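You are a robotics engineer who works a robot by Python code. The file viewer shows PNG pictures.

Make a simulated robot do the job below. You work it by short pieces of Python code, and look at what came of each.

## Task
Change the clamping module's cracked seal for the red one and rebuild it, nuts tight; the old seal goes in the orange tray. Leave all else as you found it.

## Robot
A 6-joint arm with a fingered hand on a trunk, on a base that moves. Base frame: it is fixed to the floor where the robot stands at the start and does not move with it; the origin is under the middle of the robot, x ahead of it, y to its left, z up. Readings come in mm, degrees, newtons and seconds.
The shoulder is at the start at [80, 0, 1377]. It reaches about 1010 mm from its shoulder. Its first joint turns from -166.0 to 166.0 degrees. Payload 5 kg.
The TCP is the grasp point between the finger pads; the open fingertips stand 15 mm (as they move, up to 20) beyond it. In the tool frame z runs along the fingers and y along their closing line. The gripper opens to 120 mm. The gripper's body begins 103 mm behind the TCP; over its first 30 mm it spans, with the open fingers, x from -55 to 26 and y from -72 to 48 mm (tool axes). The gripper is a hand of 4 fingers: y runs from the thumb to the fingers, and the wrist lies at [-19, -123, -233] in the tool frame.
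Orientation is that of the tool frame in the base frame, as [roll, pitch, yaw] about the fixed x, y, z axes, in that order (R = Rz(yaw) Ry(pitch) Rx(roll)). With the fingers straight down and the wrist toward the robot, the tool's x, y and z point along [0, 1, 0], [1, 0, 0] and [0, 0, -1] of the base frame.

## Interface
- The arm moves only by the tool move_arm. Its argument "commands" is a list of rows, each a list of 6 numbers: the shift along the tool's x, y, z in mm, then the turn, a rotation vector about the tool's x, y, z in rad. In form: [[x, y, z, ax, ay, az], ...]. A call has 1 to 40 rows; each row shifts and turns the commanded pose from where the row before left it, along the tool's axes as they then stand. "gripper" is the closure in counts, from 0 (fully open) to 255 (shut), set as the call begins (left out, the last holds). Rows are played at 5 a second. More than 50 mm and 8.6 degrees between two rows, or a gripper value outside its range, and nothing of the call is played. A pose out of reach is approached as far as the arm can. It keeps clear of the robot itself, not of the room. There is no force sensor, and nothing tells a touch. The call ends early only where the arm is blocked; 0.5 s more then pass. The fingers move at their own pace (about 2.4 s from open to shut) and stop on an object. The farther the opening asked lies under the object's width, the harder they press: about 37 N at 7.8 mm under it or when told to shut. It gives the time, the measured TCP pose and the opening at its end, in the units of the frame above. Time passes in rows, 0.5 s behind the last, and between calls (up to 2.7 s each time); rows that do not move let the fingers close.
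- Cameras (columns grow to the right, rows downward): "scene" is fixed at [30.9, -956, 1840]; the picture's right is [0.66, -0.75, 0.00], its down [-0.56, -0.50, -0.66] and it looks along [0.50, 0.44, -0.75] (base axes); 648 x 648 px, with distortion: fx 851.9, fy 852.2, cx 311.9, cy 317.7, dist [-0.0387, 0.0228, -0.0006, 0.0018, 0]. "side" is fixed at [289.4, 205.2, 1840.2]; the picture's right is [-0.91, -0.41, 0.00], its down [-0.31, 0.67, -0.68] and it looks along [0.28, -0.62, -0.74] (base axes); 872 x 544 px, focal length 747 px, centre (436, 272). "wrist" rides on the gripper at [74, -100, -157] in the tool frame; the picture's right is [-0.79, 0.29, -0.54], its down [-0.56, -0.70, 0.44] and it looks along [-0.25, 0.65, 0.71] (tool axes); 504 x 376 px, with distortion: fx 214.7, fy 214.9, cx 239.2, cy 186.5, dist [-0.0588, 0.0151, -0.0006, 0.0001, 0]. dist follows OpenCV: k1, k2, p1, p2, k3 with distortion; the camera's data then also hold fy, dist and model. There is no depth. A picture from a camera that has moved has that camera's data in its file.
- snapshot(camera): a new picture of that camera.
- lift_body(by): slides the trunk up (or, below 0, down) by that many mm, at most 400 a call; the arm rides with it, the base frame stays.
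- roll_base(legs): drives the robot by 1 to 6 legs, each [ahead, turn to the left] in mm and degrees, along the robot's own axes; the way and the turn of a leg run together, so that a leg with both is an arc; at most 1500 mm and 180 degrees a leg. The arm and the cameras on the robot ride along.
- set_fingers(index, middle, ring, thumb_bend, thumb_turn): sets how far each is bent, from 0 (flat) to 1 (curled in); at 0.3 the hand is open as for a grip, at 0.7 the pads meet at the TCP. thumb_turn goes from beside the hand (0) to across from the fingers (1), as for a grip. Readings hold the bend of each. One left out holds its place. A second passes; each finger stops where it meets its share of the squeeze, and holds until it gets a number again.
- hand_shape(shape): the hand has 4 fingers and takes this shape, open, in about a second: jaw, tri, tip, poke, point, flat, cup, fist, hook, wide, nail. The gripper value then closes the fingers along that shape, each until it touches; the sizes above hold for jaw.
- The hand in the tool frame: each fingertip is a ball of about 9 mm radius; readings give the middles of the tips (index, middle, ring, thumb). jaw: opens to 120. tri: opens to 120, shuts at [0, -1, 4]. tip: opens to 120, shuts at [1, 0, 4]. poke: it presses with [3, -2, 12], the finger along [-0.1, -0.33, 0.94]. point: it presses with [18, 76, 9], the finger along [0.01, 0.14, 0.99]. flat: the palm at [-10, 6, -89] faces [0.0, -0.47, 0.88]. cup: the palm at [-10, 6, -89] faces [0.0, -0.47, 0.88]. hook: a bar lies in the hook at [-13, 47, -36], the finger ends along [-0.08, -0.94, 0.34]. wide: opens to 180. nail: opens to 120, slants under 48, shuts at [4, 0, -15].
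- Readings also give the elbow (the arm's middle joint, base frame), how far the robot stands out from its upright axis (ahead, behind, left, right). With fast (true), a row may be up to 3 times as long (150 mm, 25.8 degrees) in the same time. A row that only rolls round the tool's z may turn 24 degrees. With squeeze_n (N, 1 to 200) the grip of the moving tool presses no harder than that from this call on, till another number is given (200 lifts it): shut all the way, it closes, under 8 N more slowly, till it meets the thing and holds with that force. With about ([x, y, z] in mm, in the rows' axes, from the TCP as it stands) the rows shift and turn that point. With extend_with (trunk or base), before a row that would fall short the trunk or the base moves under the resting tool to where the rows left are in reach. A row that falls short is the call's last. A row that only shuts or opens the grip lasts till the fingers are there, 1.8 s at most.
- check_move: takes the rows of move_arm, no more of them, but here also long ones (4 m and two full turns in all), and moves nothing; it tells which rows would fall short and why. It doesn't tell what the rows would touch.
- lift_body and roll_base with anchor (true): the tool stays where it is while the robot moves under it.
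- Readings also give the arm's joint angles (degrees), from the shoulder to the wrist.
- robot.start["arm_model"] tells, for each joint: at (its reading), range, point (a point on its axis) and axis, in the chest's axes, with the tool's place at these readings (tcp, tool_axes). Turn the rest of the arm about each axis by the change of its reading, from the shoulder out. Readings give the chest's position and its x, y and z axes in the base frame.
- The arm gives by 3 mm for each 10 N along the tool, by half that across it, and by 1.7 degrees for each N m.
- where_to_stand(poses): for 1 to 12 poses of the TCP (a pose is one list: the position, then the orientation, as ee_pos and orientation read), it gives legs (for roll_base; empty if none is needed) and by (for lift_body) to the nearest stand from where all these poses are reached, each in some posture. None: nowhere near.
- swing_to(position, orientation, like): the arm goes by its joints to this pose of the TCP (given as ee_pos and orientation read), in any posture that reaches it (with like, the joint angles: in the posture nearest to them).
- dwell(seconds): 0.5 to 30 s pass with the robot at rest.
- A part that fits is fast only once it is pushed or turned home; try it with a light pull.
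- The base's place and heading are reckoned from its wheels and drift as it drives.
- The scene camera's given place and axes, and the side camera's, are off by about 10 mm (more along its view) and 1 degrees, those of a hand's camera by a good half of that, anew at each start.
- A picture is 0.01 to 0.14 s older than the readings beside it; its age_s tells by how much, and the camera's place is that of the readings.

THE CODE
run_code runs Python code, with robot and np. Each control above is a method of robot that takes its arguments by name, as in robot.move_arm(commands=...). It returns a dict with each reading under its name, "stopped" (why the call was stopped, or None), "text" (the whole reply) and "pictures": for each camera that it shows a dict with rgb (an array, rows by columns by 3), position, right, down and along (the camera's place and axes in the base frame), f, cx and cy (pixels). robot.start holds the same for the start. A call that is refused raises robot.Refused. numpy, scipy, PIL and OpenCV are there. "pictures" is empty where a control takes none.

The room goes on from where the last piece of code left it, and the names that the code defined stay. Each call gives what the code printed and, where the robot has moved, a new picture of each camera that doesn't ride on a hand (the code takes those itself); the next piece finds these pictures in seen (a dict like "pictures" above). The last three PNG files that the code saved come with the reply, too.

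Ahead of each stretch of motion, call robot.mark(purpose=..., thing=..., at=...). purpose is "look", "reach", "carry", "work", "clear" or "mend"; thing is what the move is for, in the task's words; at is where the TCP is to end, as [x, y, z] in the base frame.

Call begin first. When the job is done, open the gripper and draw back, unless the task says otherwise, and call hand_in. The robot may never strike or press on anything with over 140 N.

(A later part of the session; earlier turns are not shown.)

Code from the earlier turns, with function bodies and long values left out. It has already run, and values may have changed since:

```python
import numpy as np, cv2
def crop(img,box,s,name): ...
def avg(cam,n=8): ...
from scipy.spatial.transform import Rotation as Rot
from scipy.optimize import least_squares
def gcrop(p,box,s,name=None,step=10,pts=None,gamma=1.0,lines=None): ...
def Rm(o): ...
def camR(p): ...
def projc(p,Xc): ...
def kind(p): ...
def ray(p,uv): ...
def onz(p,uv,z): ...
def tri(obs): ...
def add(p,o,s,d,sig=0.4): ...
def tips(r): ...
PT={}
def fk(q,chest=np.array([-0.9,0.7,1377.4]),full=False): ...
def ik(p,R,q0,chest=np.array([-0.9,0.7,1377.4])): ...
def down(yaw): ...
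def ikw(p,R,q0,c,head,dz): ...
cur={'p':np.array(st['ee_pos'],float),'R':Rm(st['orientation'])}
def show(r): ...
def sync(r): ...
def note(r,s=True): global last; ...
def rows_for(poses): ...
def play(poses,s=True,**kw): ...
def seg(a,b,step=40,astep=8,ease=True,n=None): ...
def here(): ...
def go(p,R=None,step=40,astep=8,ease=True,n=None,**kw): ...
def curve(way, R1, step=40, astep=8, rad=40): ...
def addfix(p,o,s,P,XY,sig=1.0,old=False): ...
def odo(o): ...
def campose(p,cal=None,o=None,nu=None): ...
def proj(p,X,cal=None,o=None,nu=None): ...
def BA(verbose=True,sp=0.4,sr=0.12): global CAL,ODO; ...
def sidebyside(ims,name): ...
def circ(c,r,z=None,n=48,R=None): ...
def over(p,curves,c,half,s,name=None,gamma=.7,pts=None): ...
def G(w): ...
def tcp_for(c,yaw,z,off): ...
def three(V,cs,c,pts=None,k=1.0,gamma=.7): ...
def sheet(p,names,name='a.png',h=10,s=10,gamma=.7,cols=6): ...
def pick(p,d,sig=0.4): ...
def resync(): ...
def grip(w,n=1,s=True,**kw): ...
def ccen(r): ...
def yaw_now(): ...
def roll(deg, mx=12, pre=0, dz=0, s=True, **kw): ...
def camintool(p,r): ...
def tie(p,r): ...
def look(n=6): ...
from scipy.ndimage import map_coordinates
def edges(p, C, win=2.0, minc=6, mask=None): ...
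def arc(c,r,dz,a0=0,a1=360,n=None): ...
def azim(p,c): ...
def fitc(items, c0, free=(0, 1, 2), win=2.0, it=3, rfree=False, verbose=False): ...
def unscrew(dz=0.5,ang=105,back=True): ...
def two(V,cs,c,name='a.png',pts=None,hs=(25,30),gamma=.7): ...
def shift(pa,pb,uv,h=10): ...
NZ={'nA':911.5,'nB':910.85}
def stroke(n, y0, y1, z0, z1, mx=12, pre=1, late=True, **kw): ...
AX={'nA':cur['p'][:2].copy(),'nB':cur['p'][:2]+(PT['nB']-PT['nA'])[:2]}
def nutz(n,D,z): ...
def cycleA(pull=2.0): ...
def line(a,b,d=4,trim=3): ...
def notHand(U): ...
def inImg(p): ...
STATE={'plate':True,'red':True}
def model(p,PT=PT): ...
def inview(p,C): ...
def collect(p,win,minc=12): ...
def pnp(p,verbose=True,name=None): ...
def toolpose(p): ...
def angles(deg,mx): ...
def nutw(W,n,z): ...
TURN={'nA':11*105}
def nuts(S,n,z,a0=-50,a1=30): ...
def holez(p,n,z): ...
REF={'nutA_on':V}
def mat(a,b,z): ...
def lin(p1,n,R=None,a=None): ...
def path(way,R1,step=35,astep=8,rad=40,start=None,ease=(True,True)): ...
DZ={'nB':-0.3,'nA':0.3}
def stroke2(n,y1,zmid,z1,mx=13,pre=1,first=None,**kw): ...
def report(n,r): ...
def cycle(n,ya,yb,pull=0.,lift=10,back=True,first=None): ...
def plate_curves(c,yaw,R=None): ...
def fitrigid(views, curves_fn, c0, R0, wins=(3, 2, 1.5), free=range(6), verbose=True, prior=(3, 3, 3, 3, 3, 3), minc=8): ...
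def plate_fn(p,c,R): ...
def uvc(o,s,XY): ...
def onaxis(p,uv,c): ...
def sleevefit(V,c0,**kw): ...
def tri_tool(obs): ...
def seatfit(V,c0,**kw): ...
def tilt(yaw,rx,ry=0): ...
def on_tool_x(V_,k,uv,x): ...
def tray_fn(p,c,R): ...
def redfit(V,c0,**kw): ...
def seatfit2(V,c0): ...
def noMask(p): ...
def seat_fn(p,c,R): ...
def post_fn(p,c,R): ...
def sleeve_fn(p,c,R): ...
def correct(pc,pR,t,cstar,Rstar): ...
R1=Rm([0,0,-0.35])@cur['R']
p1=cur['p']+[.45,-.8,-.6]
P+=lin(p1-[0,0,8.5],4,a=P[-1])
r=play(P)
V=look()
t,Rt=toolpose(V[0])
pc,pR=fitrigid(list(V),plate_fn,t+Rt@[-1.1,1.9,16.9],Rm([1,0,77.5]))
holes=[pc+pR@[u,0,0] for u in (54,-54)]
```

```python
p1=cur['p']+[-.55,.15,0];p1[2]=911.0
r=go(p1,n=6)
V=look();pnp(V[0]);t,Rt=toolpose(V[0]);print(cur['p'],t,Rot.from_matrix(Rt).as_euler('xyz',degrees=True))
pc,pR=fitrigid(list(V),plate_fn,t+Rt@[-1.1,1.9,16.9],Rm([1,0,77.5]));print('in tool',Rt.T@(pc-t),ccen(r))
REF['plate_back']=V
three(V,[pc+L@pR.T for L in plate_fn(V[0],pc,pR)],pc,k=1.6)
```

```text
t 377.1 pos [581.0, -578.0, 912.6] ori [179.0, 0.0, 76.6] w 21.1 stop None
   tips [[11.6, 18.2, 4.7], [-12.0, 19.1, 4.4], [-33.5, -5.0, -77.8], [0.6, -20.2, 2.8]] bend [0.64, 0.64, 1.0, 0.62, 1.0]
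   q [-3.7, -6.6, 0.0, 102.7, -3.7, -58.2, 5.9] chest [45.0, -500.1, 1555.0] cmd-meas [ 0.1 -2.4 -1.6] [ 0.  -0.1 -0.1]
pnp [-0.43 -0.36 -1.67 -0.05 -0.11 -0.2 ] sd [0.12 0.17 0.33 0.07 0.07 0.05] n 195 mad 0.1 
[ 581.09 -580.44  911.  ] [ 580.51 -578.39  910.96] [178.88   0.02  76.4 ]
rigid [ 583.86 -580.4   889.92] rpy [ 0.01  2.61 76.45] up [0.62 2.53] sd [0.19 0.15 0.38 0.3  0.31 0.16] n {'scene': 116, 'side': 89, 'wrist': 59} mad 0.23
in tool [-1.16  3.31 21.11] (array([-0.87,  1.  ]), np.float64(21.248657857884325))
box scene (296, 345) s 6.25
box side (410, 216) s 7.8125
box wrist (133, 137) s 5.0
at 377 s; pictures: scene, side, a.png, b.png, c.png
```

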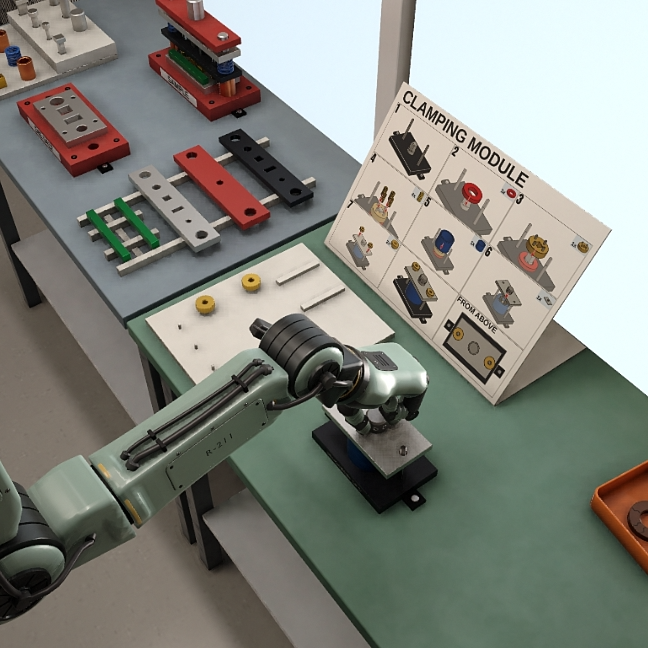

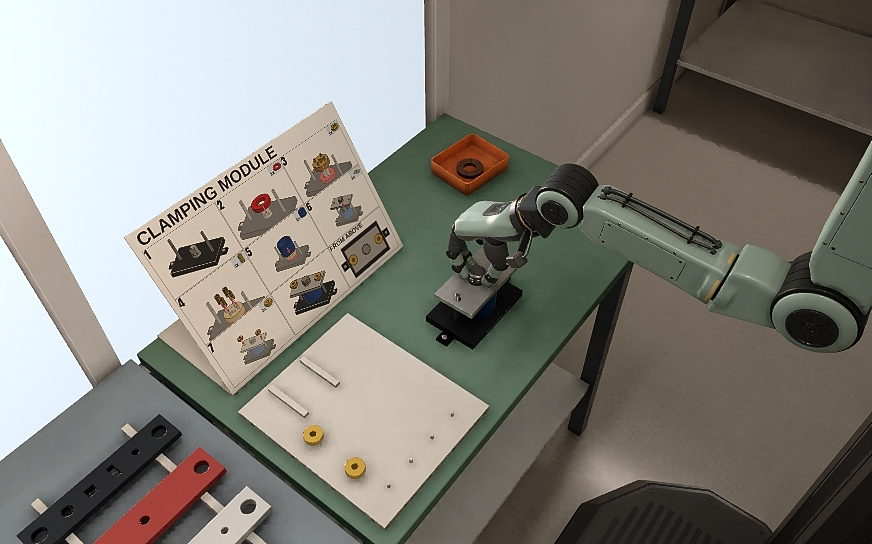

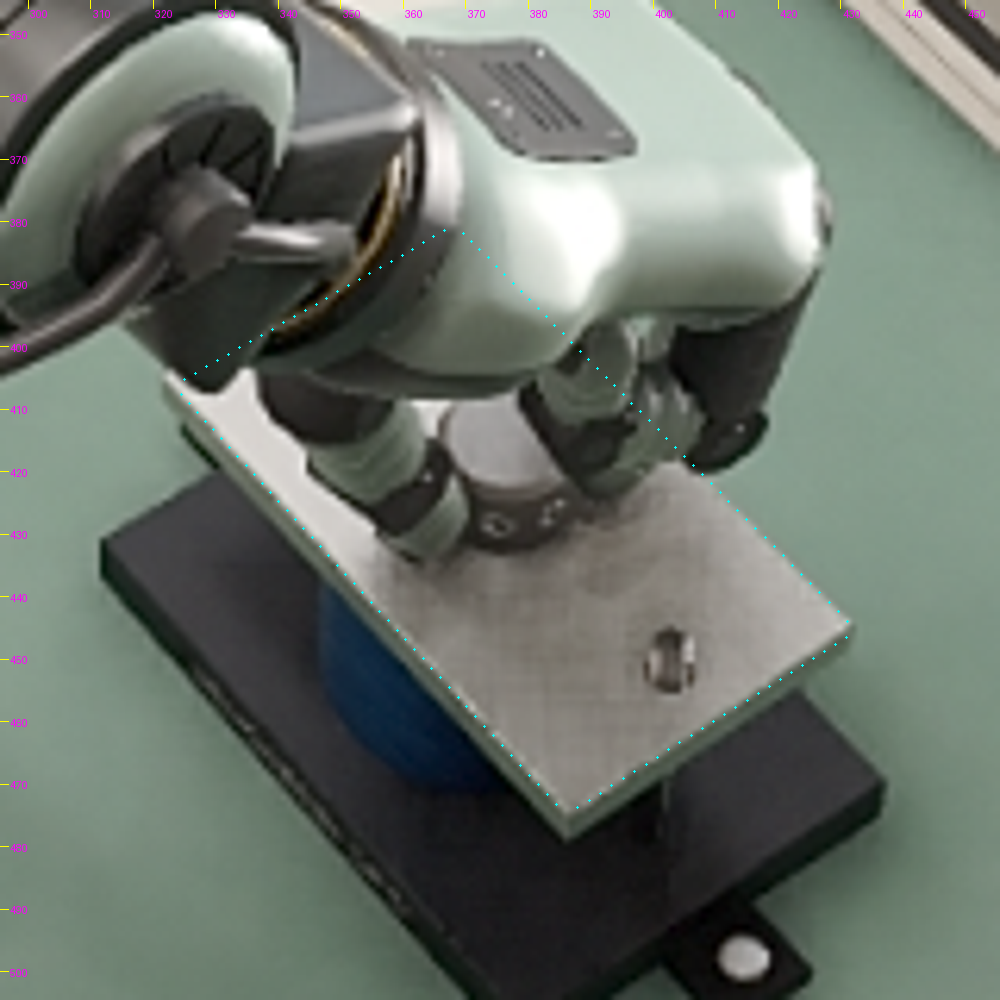

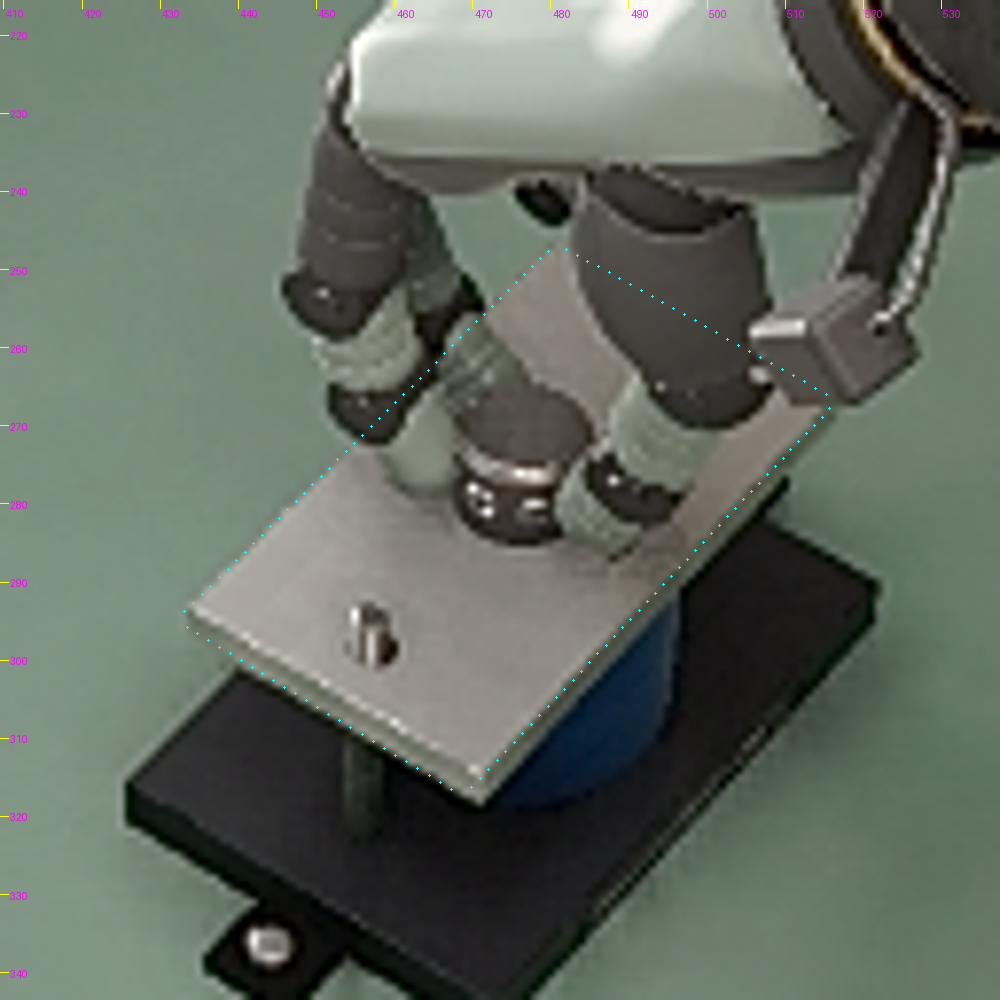

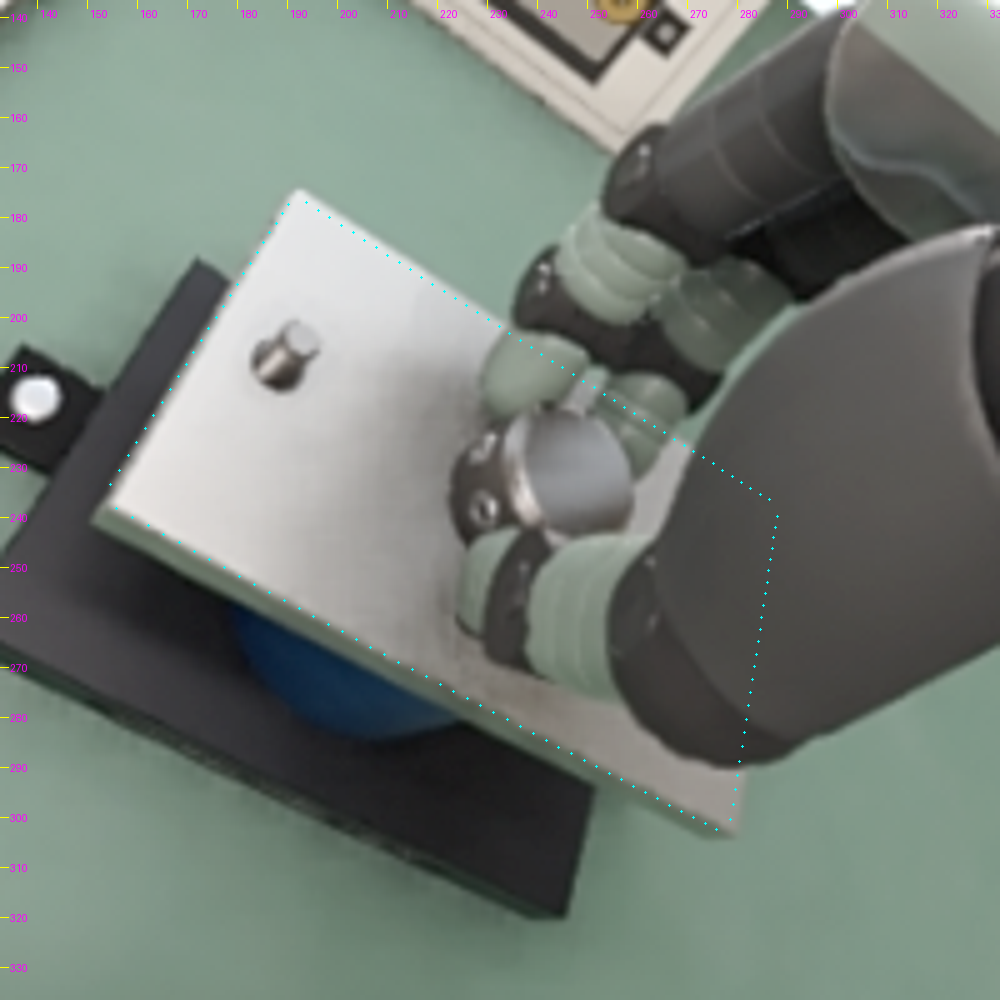

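```python
pc,pR=fitrigid(list(V),plate_fn,[582.2,-579.7,894.2],Rm([.5,0,77.3]),wins=(1.5,1.2,1.0));print('in tool',Rt.T@(pc-t))
o=REF['plate_on']
sidebyside([gcrop(o[2],(425,270,505,350),8,gamma=.7),gcrop(V[2],(425,270,505,350),8,gamma=.7)],'a.png')
sidebyside([gcrop(o[1],(355,410,445,500),7,gamma=.7),gcrop(V[1],(355,410,445,500),7,gamma=.7)],'b.png')
for n in ('nA','nB'): print(n,PT[n],AX[n],NZ[n],DZ[n],TURN[n])
def nutfit(V,c0,views=(0,1,2),**kw):
    it=[]
    for i in views: it+=[(V[i],15,0,100,260),(V[i],15,0,-70,70),(V[i],15,-16,-70,70)]
    return fitc(it,c0,verbose=True,**kw)
nA=nutfit(V,[611.5,-212.9,846],views=(1,2));nB=nutfit(V,[697.5,-233.1,846],views=(1,2))
sidebyside([over(V[1],[circ(nA,15)],nA,18,10),over(V[2],[circ(nA,15)],nA,18,10),over(V[1],[circ(nB,15)],nB,18,10),over(V[2],[circ(nB,15)],nB,18,10)],'c.png')
```

```text
rigid [ 582.02 -579.98  894.11] rpy [ 0.87 -0.3  77.62] up [ 0.78 -0.47] sd [0.19 0.16 0.33 0.31 0.28 0.18] n {'scene': 105, 'side': 102, 'wrist': 57} mad 0.15
in tool [-1.19  1.52 16.88]
nA [ 593.44 -526.84  911.36] [ 593.1 -526.4] 914.6 0.3 1827
nB [ 570.33 -632.56  911.34] [ 570.4 -631.9] 915.433333333333 -0.8 1454
fit [ 614.68 -213.01  846.15] dr 0.0 n 120 mad 0.23
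fit [ 697.81 -233.31  845.94] dr 0.0 n 125 mad 0.24
box scene (186, 283) s 10
box side (336, 447) s 10
box scene (232, 261) s 10
box side (294, 415) s 10
at 377 s; pictures: a.png, b.png, c.png
```

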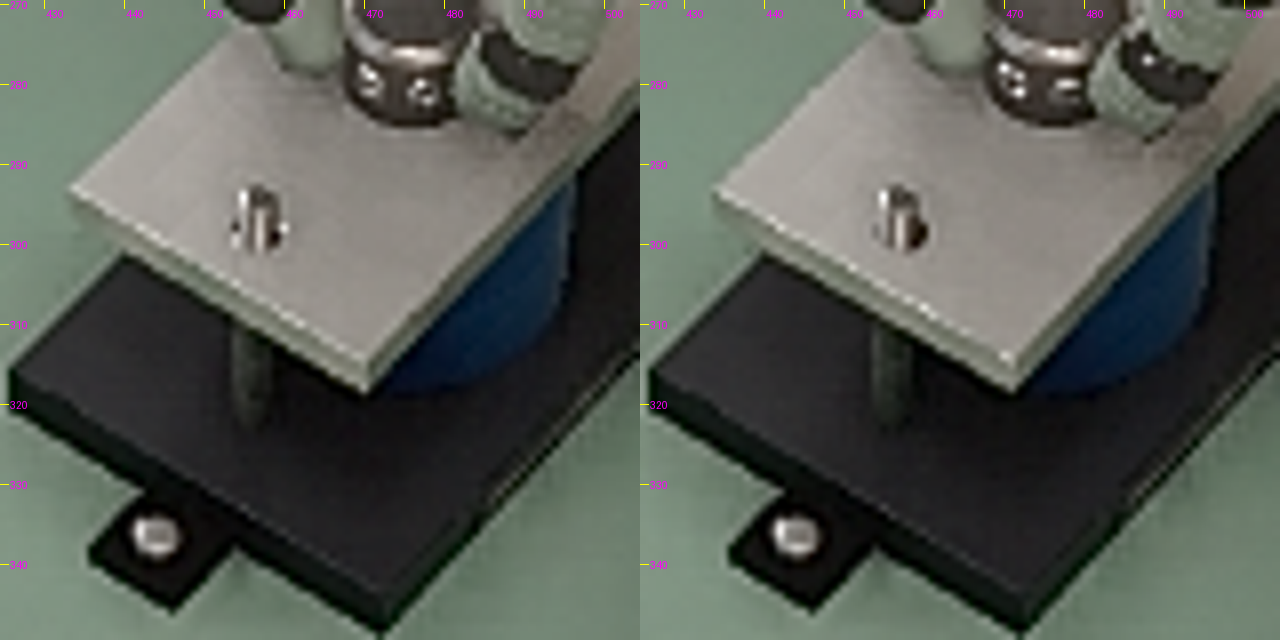

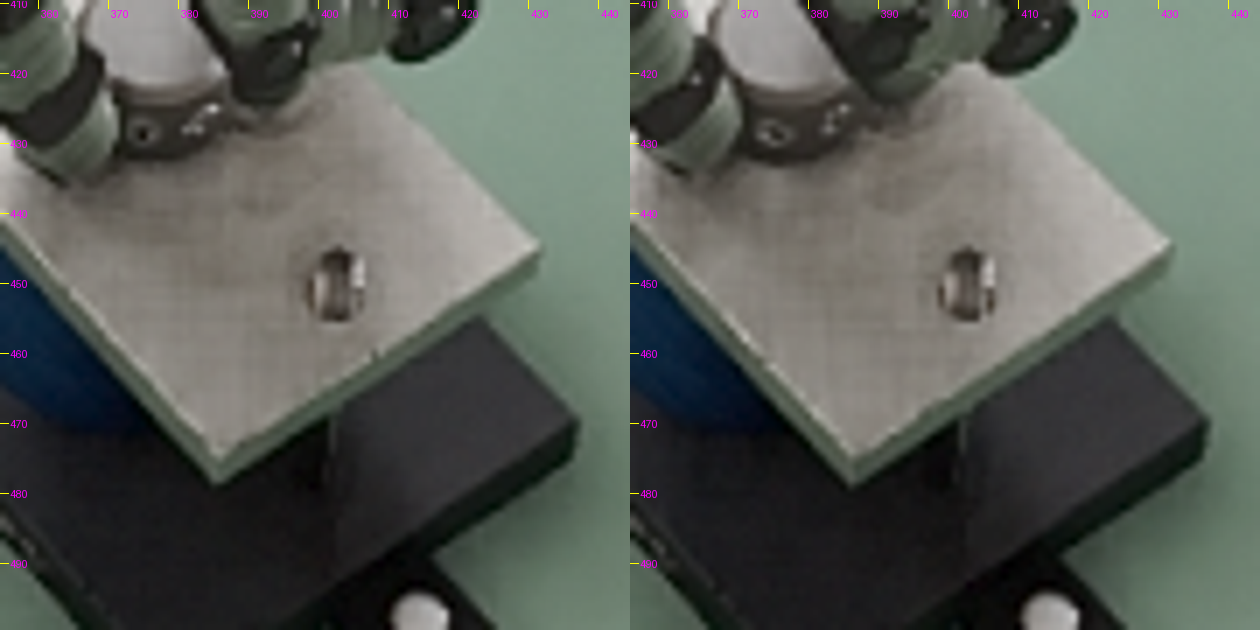

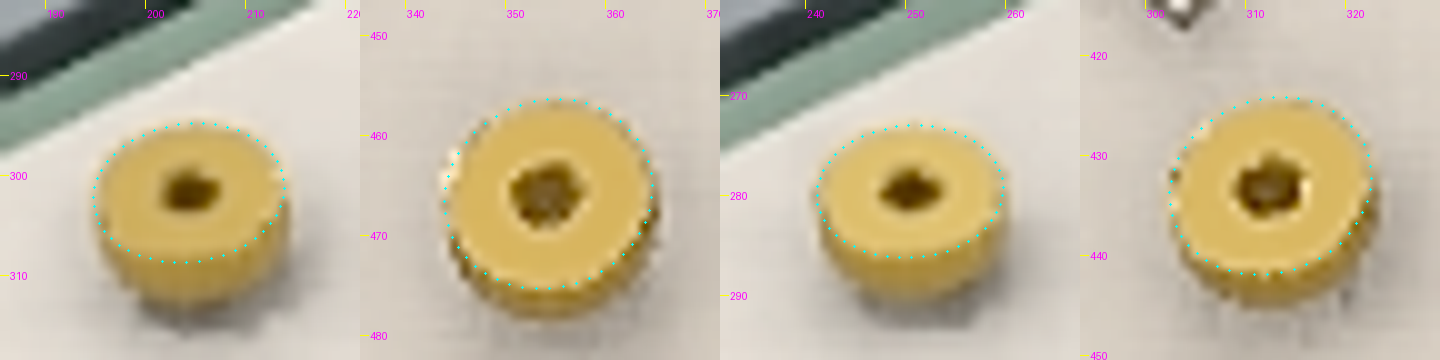

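```python
STATE['plate']=True
robot.mark(purpose='clear',thing='top plate',at=[581,-580.4,940])
grip(38,s=False)
tgt=np.array([696.6,-235.4,846.8])
robot.mark(purpose='reach',thing='first nut',at=tgt.tolist())
p0=cur['p'].copy()
P=path([[p0[0],p0[1],958],[tgt[0],tgt[1],905],tgt],90,step=38,rad=28)
print([p.round(0).tolist() for p,R in P])
r=play(P)
V=look();pnp(V[0]);t,Rt=toolpose(V[0]);print(t,Rot.from_matrix(Rt).as_euler('xyz',degrees=True))
c=nutfit(V,nB);print('in tool',Rt.T@(c-t))
pc,pR=fitrigid(list(V[1:]),plate_fn,[582.2,-579.7,894.2],Rm([.5,0,77.3]),wins=(1.5,1.2,1.0))
over(V[0],[circ(c,15)],c,45,11,'a.png');over(V[1],[pc+L@pR.T for L in plate_fn(V[1],pc,pR)],pc,70,7,'b.png')
```

```text
[[581.0, -580.0, 918.0], [581.0, -580.0, 932.0], [583.0, -575.0, 949.0], [590.0, -553.0, 954.0], [599.0, -527.0, 950.0], [609.0, -498.0, 945.0], [619.0, -467.0, 941.0], [630.0, -434.0, 936.0], [641.0, -401.0, 930.0], [652.0, -368.0, 925.0], [663.0, -335.0, 920.0], [674.0, -304.0, 915.0], [683.0, -275.0, 911.0], [692.0, -249.0, 905.0], [696.0, -236.0, 886.0], [697.0, -235.0, 867.0], [697.0, -235.0, 854.0], [697.0, -235.0, 847.0]]
t 382.7 pos [695.8, -233.1, 847.7] ori [-179.9, 0.4, 89.6] w 41.1 stop None
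   tips [[11.1, 28.2, 4.9], [-10.8, 29.4, 4.0], [-33.2, -7.8, -64.5], [-0.3, -29.5, 3.0]] bend [0.57, 0.57, 0.95, 0.56, 1.0]
   q [-42.7, 24.5, 0.0, 51.4, -25.9, -46.2, 44.0] chest [44.0, -502.1, 1554.3] cmd-meas [ 0.8 -2.3 -0.9] [ 0.4 -0.1  0.4]
pnp [ 2.23 -0.28 -2.71  0.02 -0.25  0.06] sd [1.03 0.3  0.58 0.12 0.07 0.04] n 129 mad 0.12 
[ 698.01 -233.37  845.03] [179.85   0.38  89.65]
fit [ 697.63 -232.95  845.93] dr 0.0 n 175 mad 0.25
in tool [ 0.41 -0.38 -0.9 ]
rigid [ 581.75 -579.84  894.63] rpy [ 1.05  0.08 77.98] up [ 1.04 -0.14] sd [0.14 0.13 0.22 0.2  0.24 0.16] n {'scene': 140, 'side': 139, 'wrist': 0} mad 0.12
box wrist (197, 188) s 11
box scene (305, 354) s 7
at 383 s; pictures: scene, side, a.png, b.png
```

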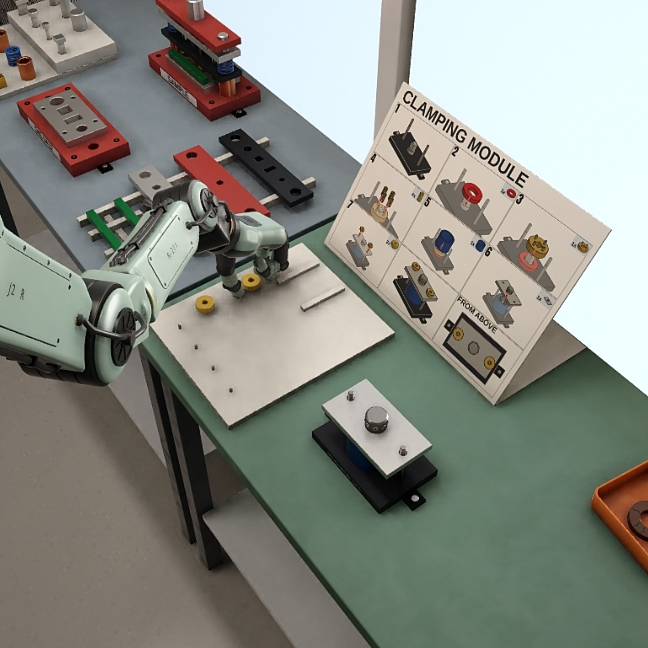

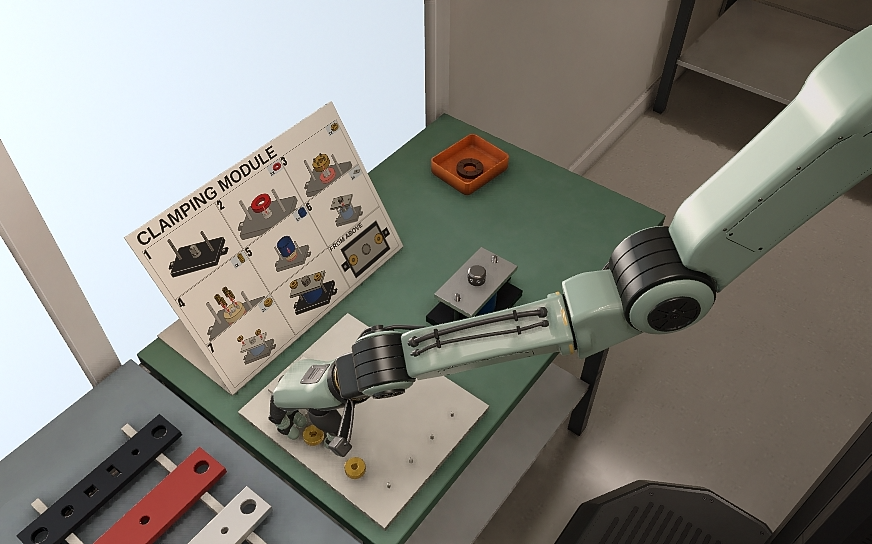

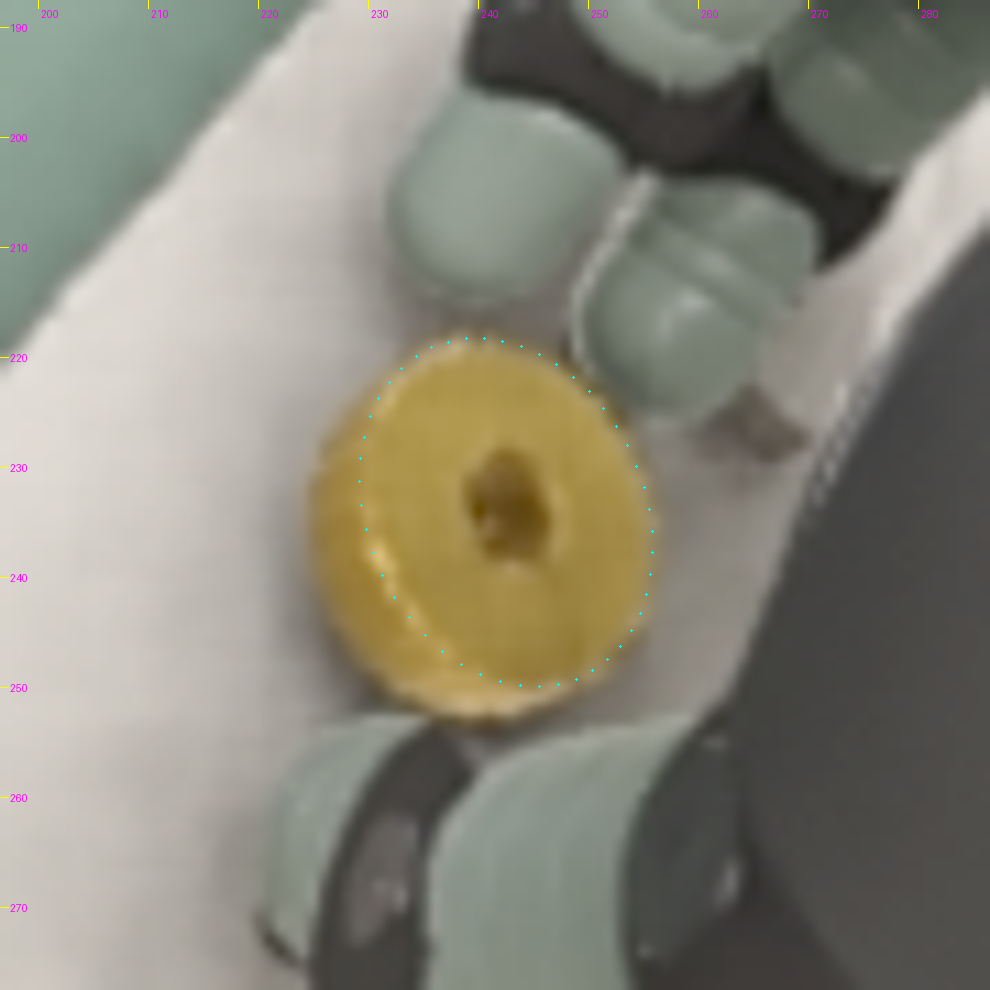

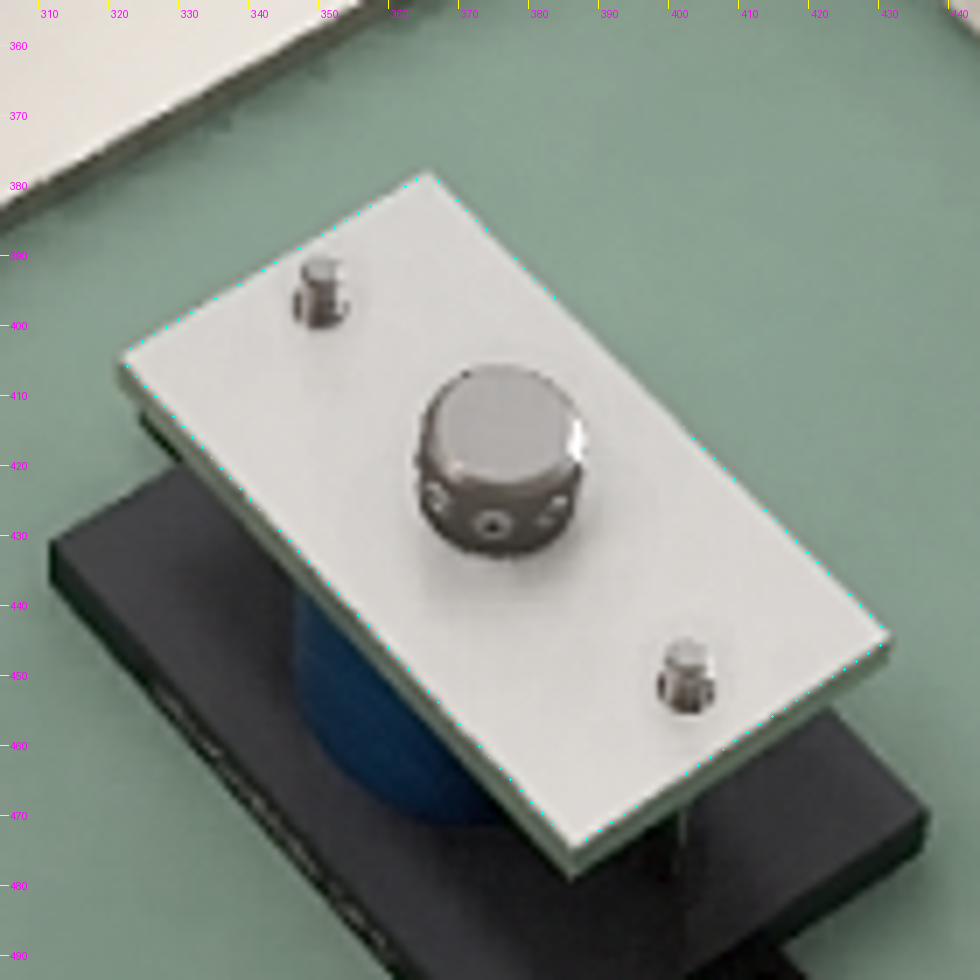

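```python
REF['nutB_open2']=V
r=grip(8,n=2,squeeze_n=24);print(ccen(r))
robot.mark(purpose='carry',thing='first nut',at=[570.5,-634.5,916])
p0=cur['p'].copy()
P=path([[p0[0],p0[1],905],[610,-500,955],[570.5,-634.5,955],[570.5,-634.5,927]],121,step=36,rad=30)
print([p.round(0).tolist() for p,R in P])
r=play(P);cur['yaw']=121
V=look();pnp(V[0]);t,Rt=toolpose(V[0]);print(t,Rot.from_matrix(Rt).as_euler('xyz',degrees=True),ccen(r))
c=nutfit(V,t+Rt@[0,.5,-.5]);print('in tool',Rt.T@(c-t))
three(V,[circ(c,15),circ(c-[0,0,16],15)],c,k=.6,pts=[np.r_[PT['nB'][:2],907]])
```

```text
t 384.4 pos [695.7, -233.4, 847.3] ori [180.0, 0.4, 89.6] w 20.2 stop None
   tips [[11.3, 18.7, 5.6], [-12.0, 18.4, 4.3], [-32.8, -6.7, -73.6], [0.4, -20.5, 2.7]] bend [0.64, 0.65, 1.0, 0.62, 1.0]
   q [-42.7, 24.5, 0.0, 51.4, -26.0, -46.2, 44.1] chest [44.0, -502.0, 1554.3] cmd-meas [ 0.9 -2.  -0.5] [ 0.4 -0.   0.4]
(array([-0.12,  0.76]), np.float64(21.266670614639377))
[[697.0, -235.0, 853.0], [697.0, -235.0, 866.0], [696.0, -236.0, 883.0], [693.0, -245.0, 902.0], [686.0, -267.0, 911.0], [677.0, -294.0, 916.0], [668.0, -323.0, 922.0], [658.0, -354.0, 927.0], [647.0, -386.0, 933.0], [637.0, -418.0, 940.0], [626.0, -451.0, 946.0], [616.0, -483.0, 952.0], [606.0, -514.0, 955.0], [597.0, -544.0, 955.0], [589.0, -571.0, 955.0], [582.0, -596.0, 955.0], [576.0, -616.0, 954.0], [572.0, -630.0, 945.0], [571.0, -634.0, 934.0], [570.0, -634.0, 927.0]]
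t 388.8 pos [569.3, -631.8, 928.9] ori [-180.0, 0.0, 120.9] w 20.4 stop None
   tips [[10.6, 18.4, 4.8], [-12.9, 17.7, 4.1], [-32.5, -4.7, -78.8], [-1.3, -20.1, 3.5]] bend [0.64, 0.64, 1.0, 0.62, 1.0]
   q [16.6, 2.9, 0.0, 95.5, 31.8, -79.4, -60.2] chest [44.1, -502.2, 1554.3] cmd-meas [ 1.2 -2.7 -1.9] [ 0.  -0.   0.1]
pnp [-0.58 -1.1   0.05 -0.17  0.15 -0.11] sd [0.13 0.17 0.27 0.03 0.04 0.03] n 437 mad 0.12 
[ 568.74 -632.91  928.92] [-179.78    0.07  120.79] (array([-0.64,  0.78]), np.float64(20.894320870215008))
fit [ 571.88 -634.44  926.15] dr 0.0 n 153 mad 0.49
in tool [-2.92  1.93  2.77]
box scene (376, 408) s 16.666666666666668
box side (470, 223) s 20.833333333333336
box wrist (207, 197) s 13.333333333333334
at 389 s; pictures: scene, side, a.png, b.png, c.png
```

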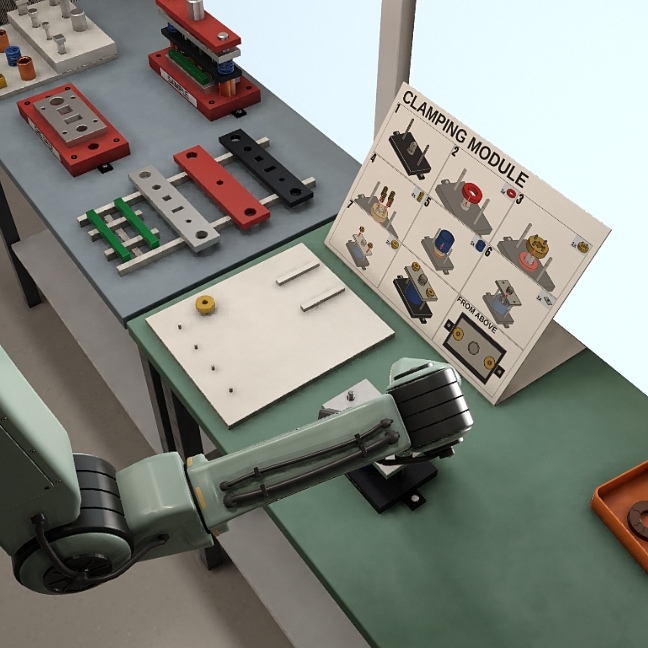

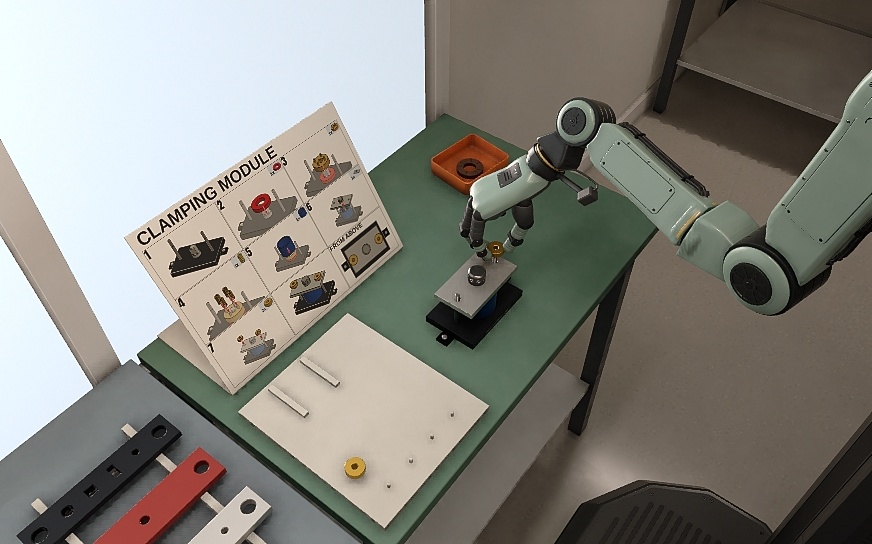

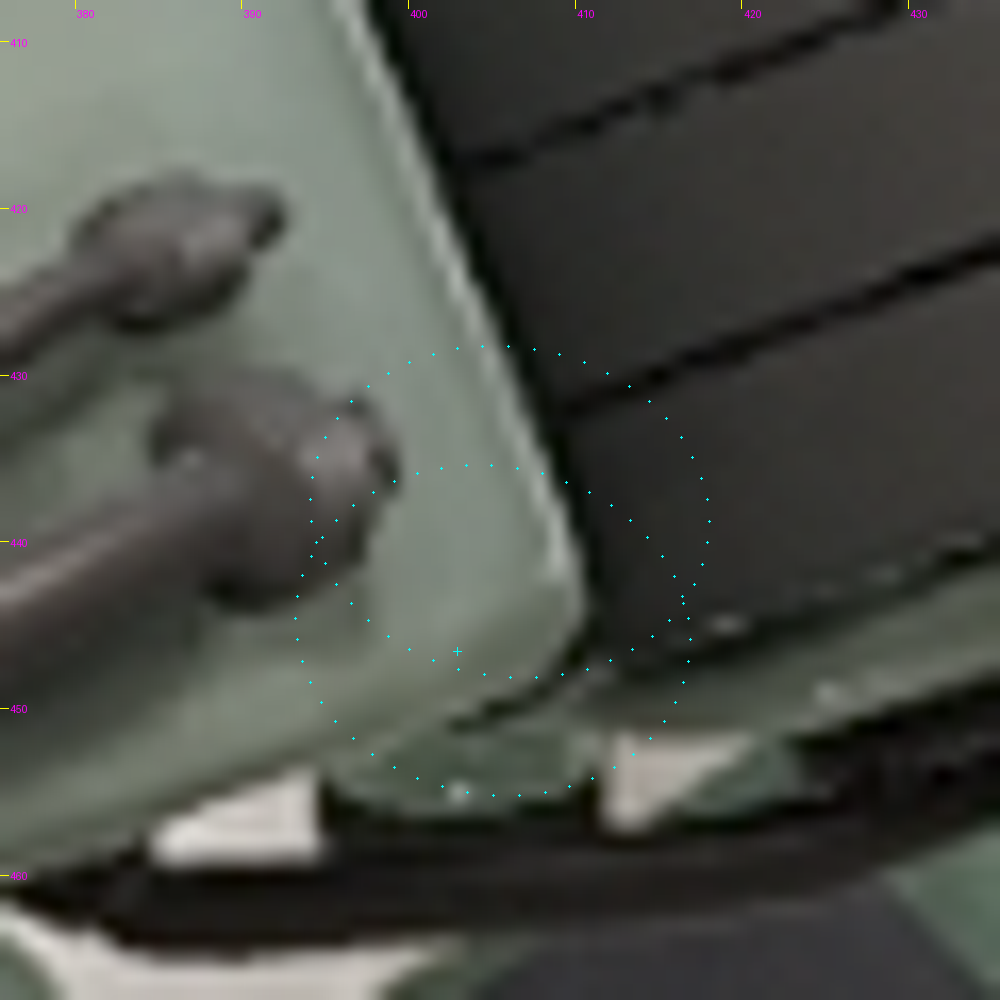

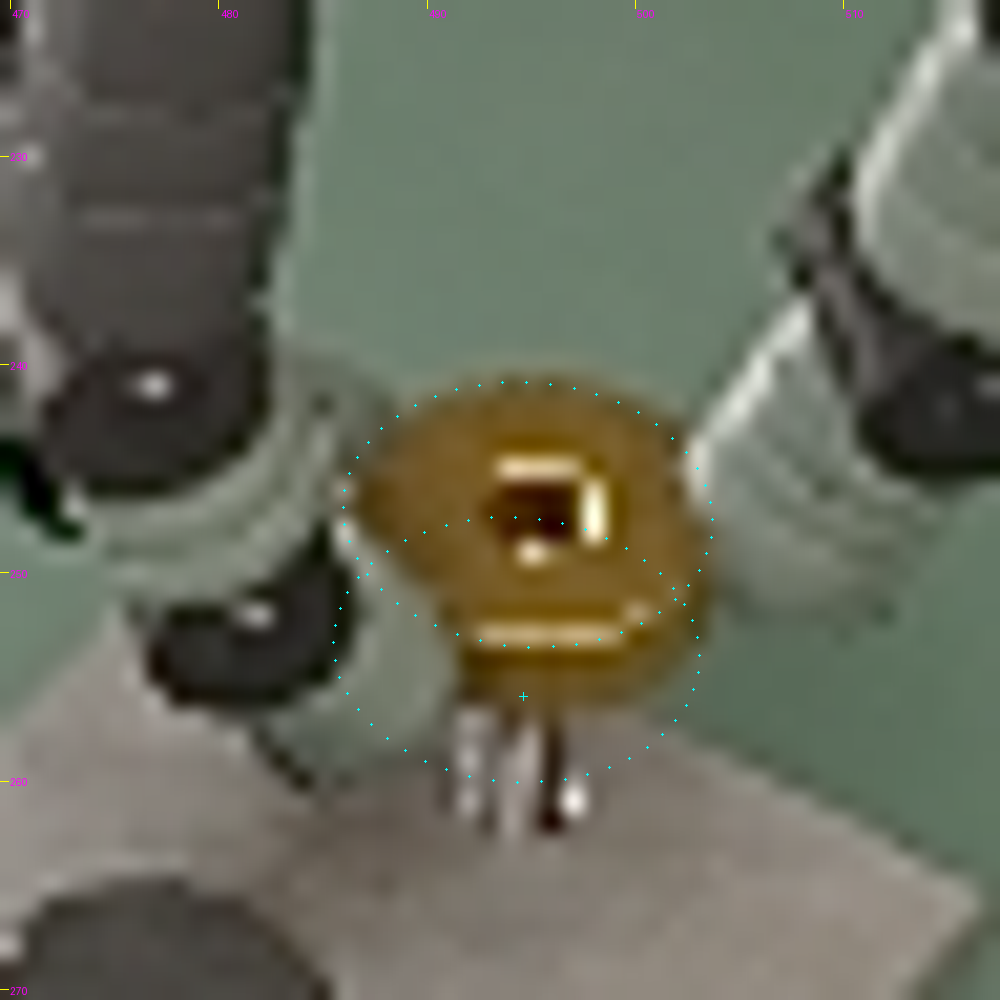

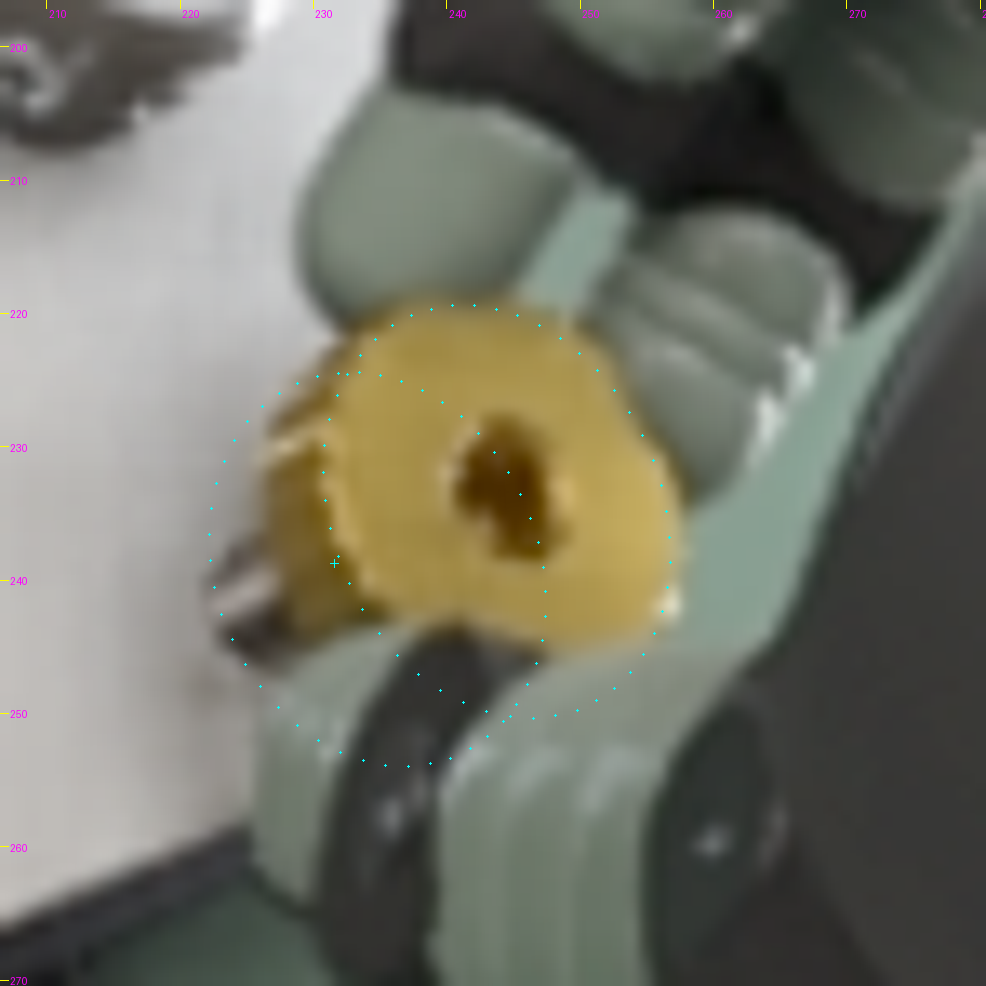

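```python
REF['nutB_over']=V
def holeuv(p,c,rad=None):
    u=proj(p,c)[0];rad=rad or (7.5 if kind(p)=='wrist' else 4)
    for k in range(5):
        g=np.arange(-rad,rad+.01,.25);X,Y=np.meshgrid(g,g);I=map_coordinates(p['rgb'][...,0].astype(float),[Y+u[1],X+u[0]],order=1)
        m=(X**2+Y**2)<rad**2;w=np.clip(0.8*np.percentile(I[m],75)-I,0,25)*m
        u=u+[(w*X).sum()/w.sum(),(w*Y).sum()/w.sum()]
    return u
def nutfit2(V,c0,views=(0,2)):
    it=[]
    for i in views:
        it+=[(V[i],15,0,120,240)] if i else [(V[0],15,0,95,260)]
    return it
def tri(views,uvs,c0):
    s=least_squares(lambda x:np.concatenate([proj(p,x)[0]-u for p,u in zip(views,uvs)]),c0);return s.x,s.fun
c0=t+Rt@[-.6,.8,-.5]
uv=[holeuv(V[0],c0),holeuv(V[2],c0)];print(uv)
ch,res=tri([V[0],V[2]],uv,c0);print('hole',ch,res,'in tool',Rt.T@(ch-t))
c1=fitc([(V[0],15,0,95,260),(V[0],15,0,-60,10),(V[2],15,0,120,240),(V[2],15,0,-10,60)],c0,verbose=True,win=1.5);print('in tool',Rt.T@(c1-t))
o=REF['nutB_on'];to,Ro=toolpose(o[0]);c2=to+Ro@[-.6,.8,-.5]
uvo=[holeuv(o[0],c2),holeuv(o[2],c2)];print(uvo,tri([o[0],o[2]],uvo,c2),to)
two(V,[circ(c1,15),circ(c1,4.5),circ(c1-[0,0,8],15)],c1,hs=(16,26),pts=[np.r_[PT['nB'][:2],907]])
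over(V[0],[],c1,60,8,'b.png',pts=[np.r_[PT['nB'][:2],907],np.r_[PT['nA'][:2],907],np.r_[PT['nB'][:2],894.8]])
```

```text
[array([244.56, 233.5 ]), array([494.86, 247.17])]
hole [ 571.78 -633.73  927.3 ] [-0.12  0.02 -0.1  -0.19] in tool [-2.26  2.2   1.62]
fit [ 571.14 -633.48  927.99] dr 0.0 n 59 mad 0.32
in tool [-1.72  1.77  0.93]
[array([243.74, 234.24]), array([495.5 , 250.32])] (array([ 569.43, -632.9 ,  920.09]), array([ 0.18, -0.09,  0.12,  0.34])) [ 569.09 -631.71  920.2 ]
box side (479, 230) s 21.875
box wrist (218, 207) s 13.461538461538462
box wrist (184, 173) s 8
at 389 s; pictures: a.png, b.png
```

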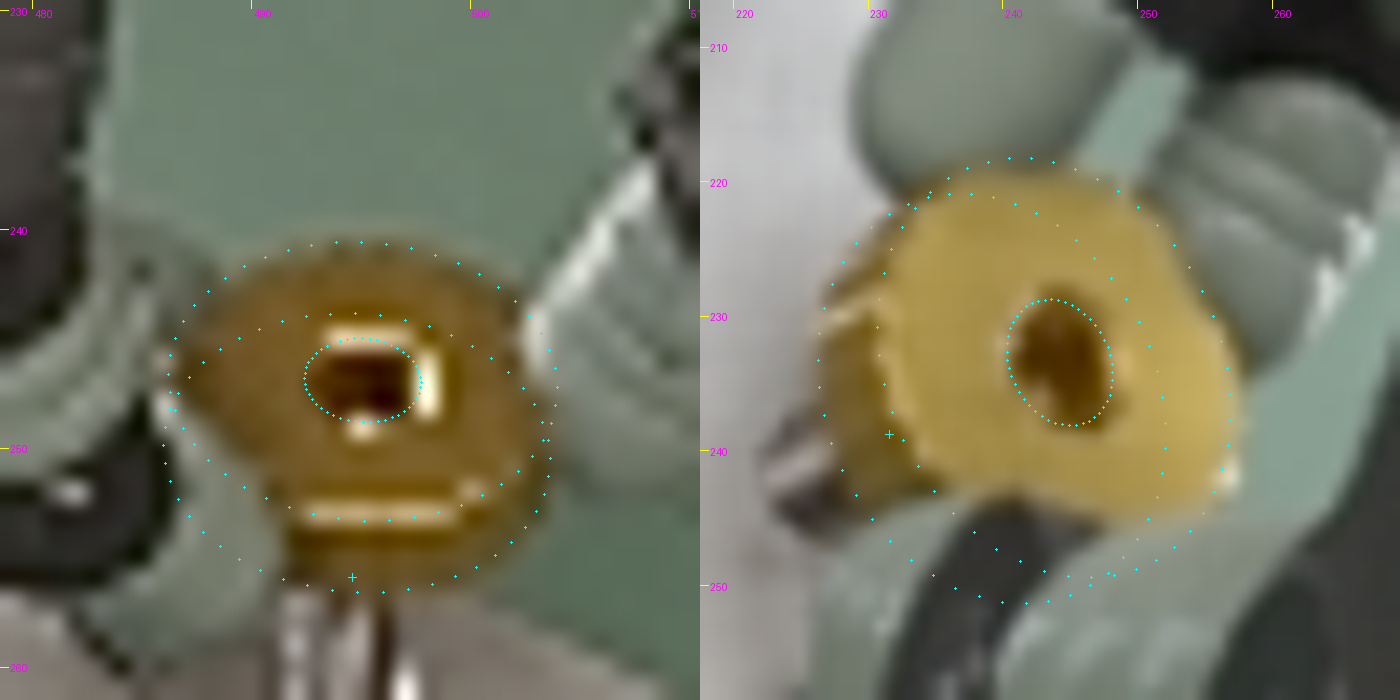

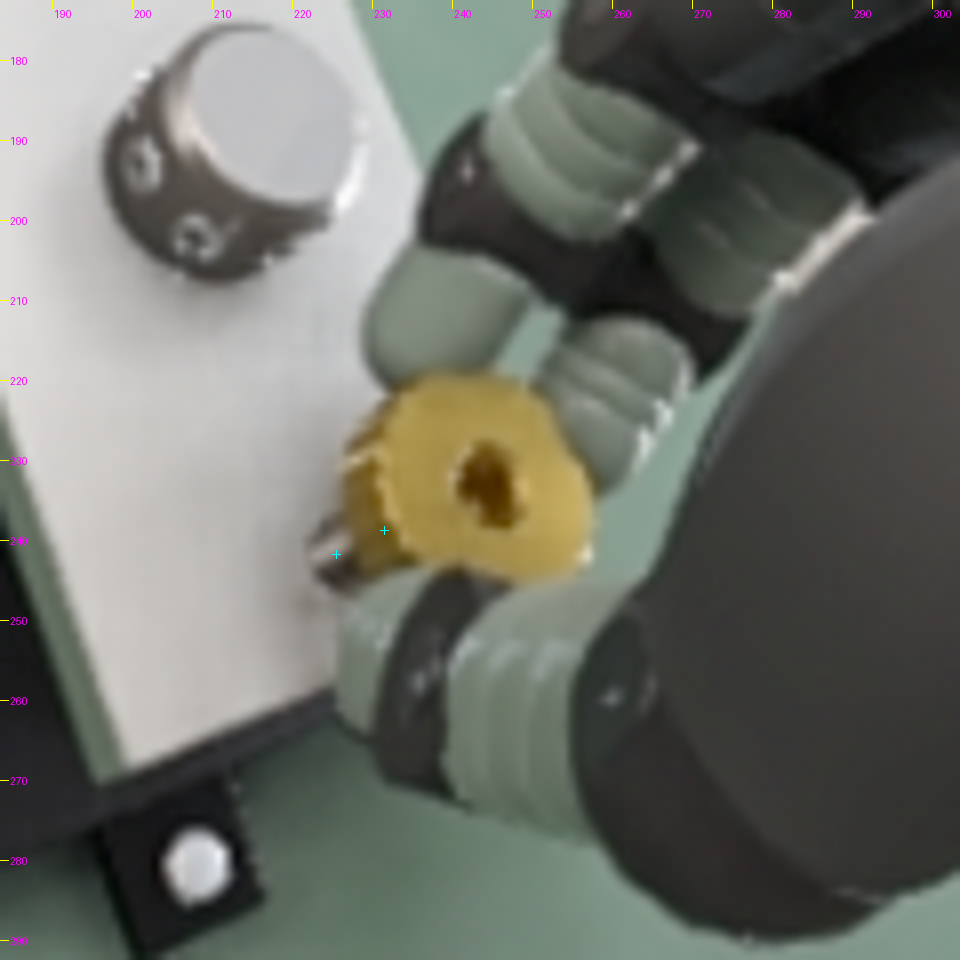

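```python
P=lin([569.6,-633.9,925.5],1);P+=lin([569.6,-633.9,917.5],4,a=P[-1])
r=play(P)
def nutmeas(V,r,c0=None,views=(0,2)):
    t,Rt=toolpose(V[0])
    if c0 is None: c0=t+Rt@[-1.2,1.2,0.3]
    uv=[holeuv(V[i],c0) for i in views]
    ch,res=tri([V[i] for i in views],uv,c0)
    print('tool',t.round(2),'cmd',cur['p'].round(1),'hole',ch.round(2),'res',res.round(1),'wrist uv',uv[0].round(2),'ccen',ccen(r)[0].round(1),'w',r['width'])
    return ch
V=look();pnp(V[0]);ch=nutmeas(V,r)
two(V,[circ(ch,15)],ch,hs=(16,26),pts=[np.r_[PT['nB'][:2],907]])
```

```text
t 390.3 pos [570.7, -631.1, 919.8] ori [180.0, 0.3, 120.8] w 20.0 stop None
   tips [[10.6, 18.4, 4.8], [-11.0, 17.9, 4.8], [-32.5, -4.7, -78.8], [-0.1, -21.2, 2.4]] bend [0.64, 0.64, 1.0, 0.62, 1.0]
   q [16.6, 2.7, 0.0, 94.3, 31.9, -78.0, -61.0] chest [44.2, -502.3, 1554.3] cmd-meas [-1.1 -2.8 -2.3] [0.3 0.2 0.2]
pnp [-2.47 -1.5   0.97  0.07  0.13 -0.07] sd [0.13 0.16 0.26 0.03 0.04 0.03] n 426 mad 0.13 
tool [ 568.25 -632.63  920.73] cmd [ 569.6 -633.9  917.5] hole [ 569.67 -632.58  920.24] res [ 0. -0.  0.  0.] wrist uv [243.53 233.19] ccen [ 0.2 -0. ] w 20.0
box side (479, 234) s 21.875
box wrist (217, 207) s 13.461538461538462
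at 390 s; pictures: scene, side, a.png
```

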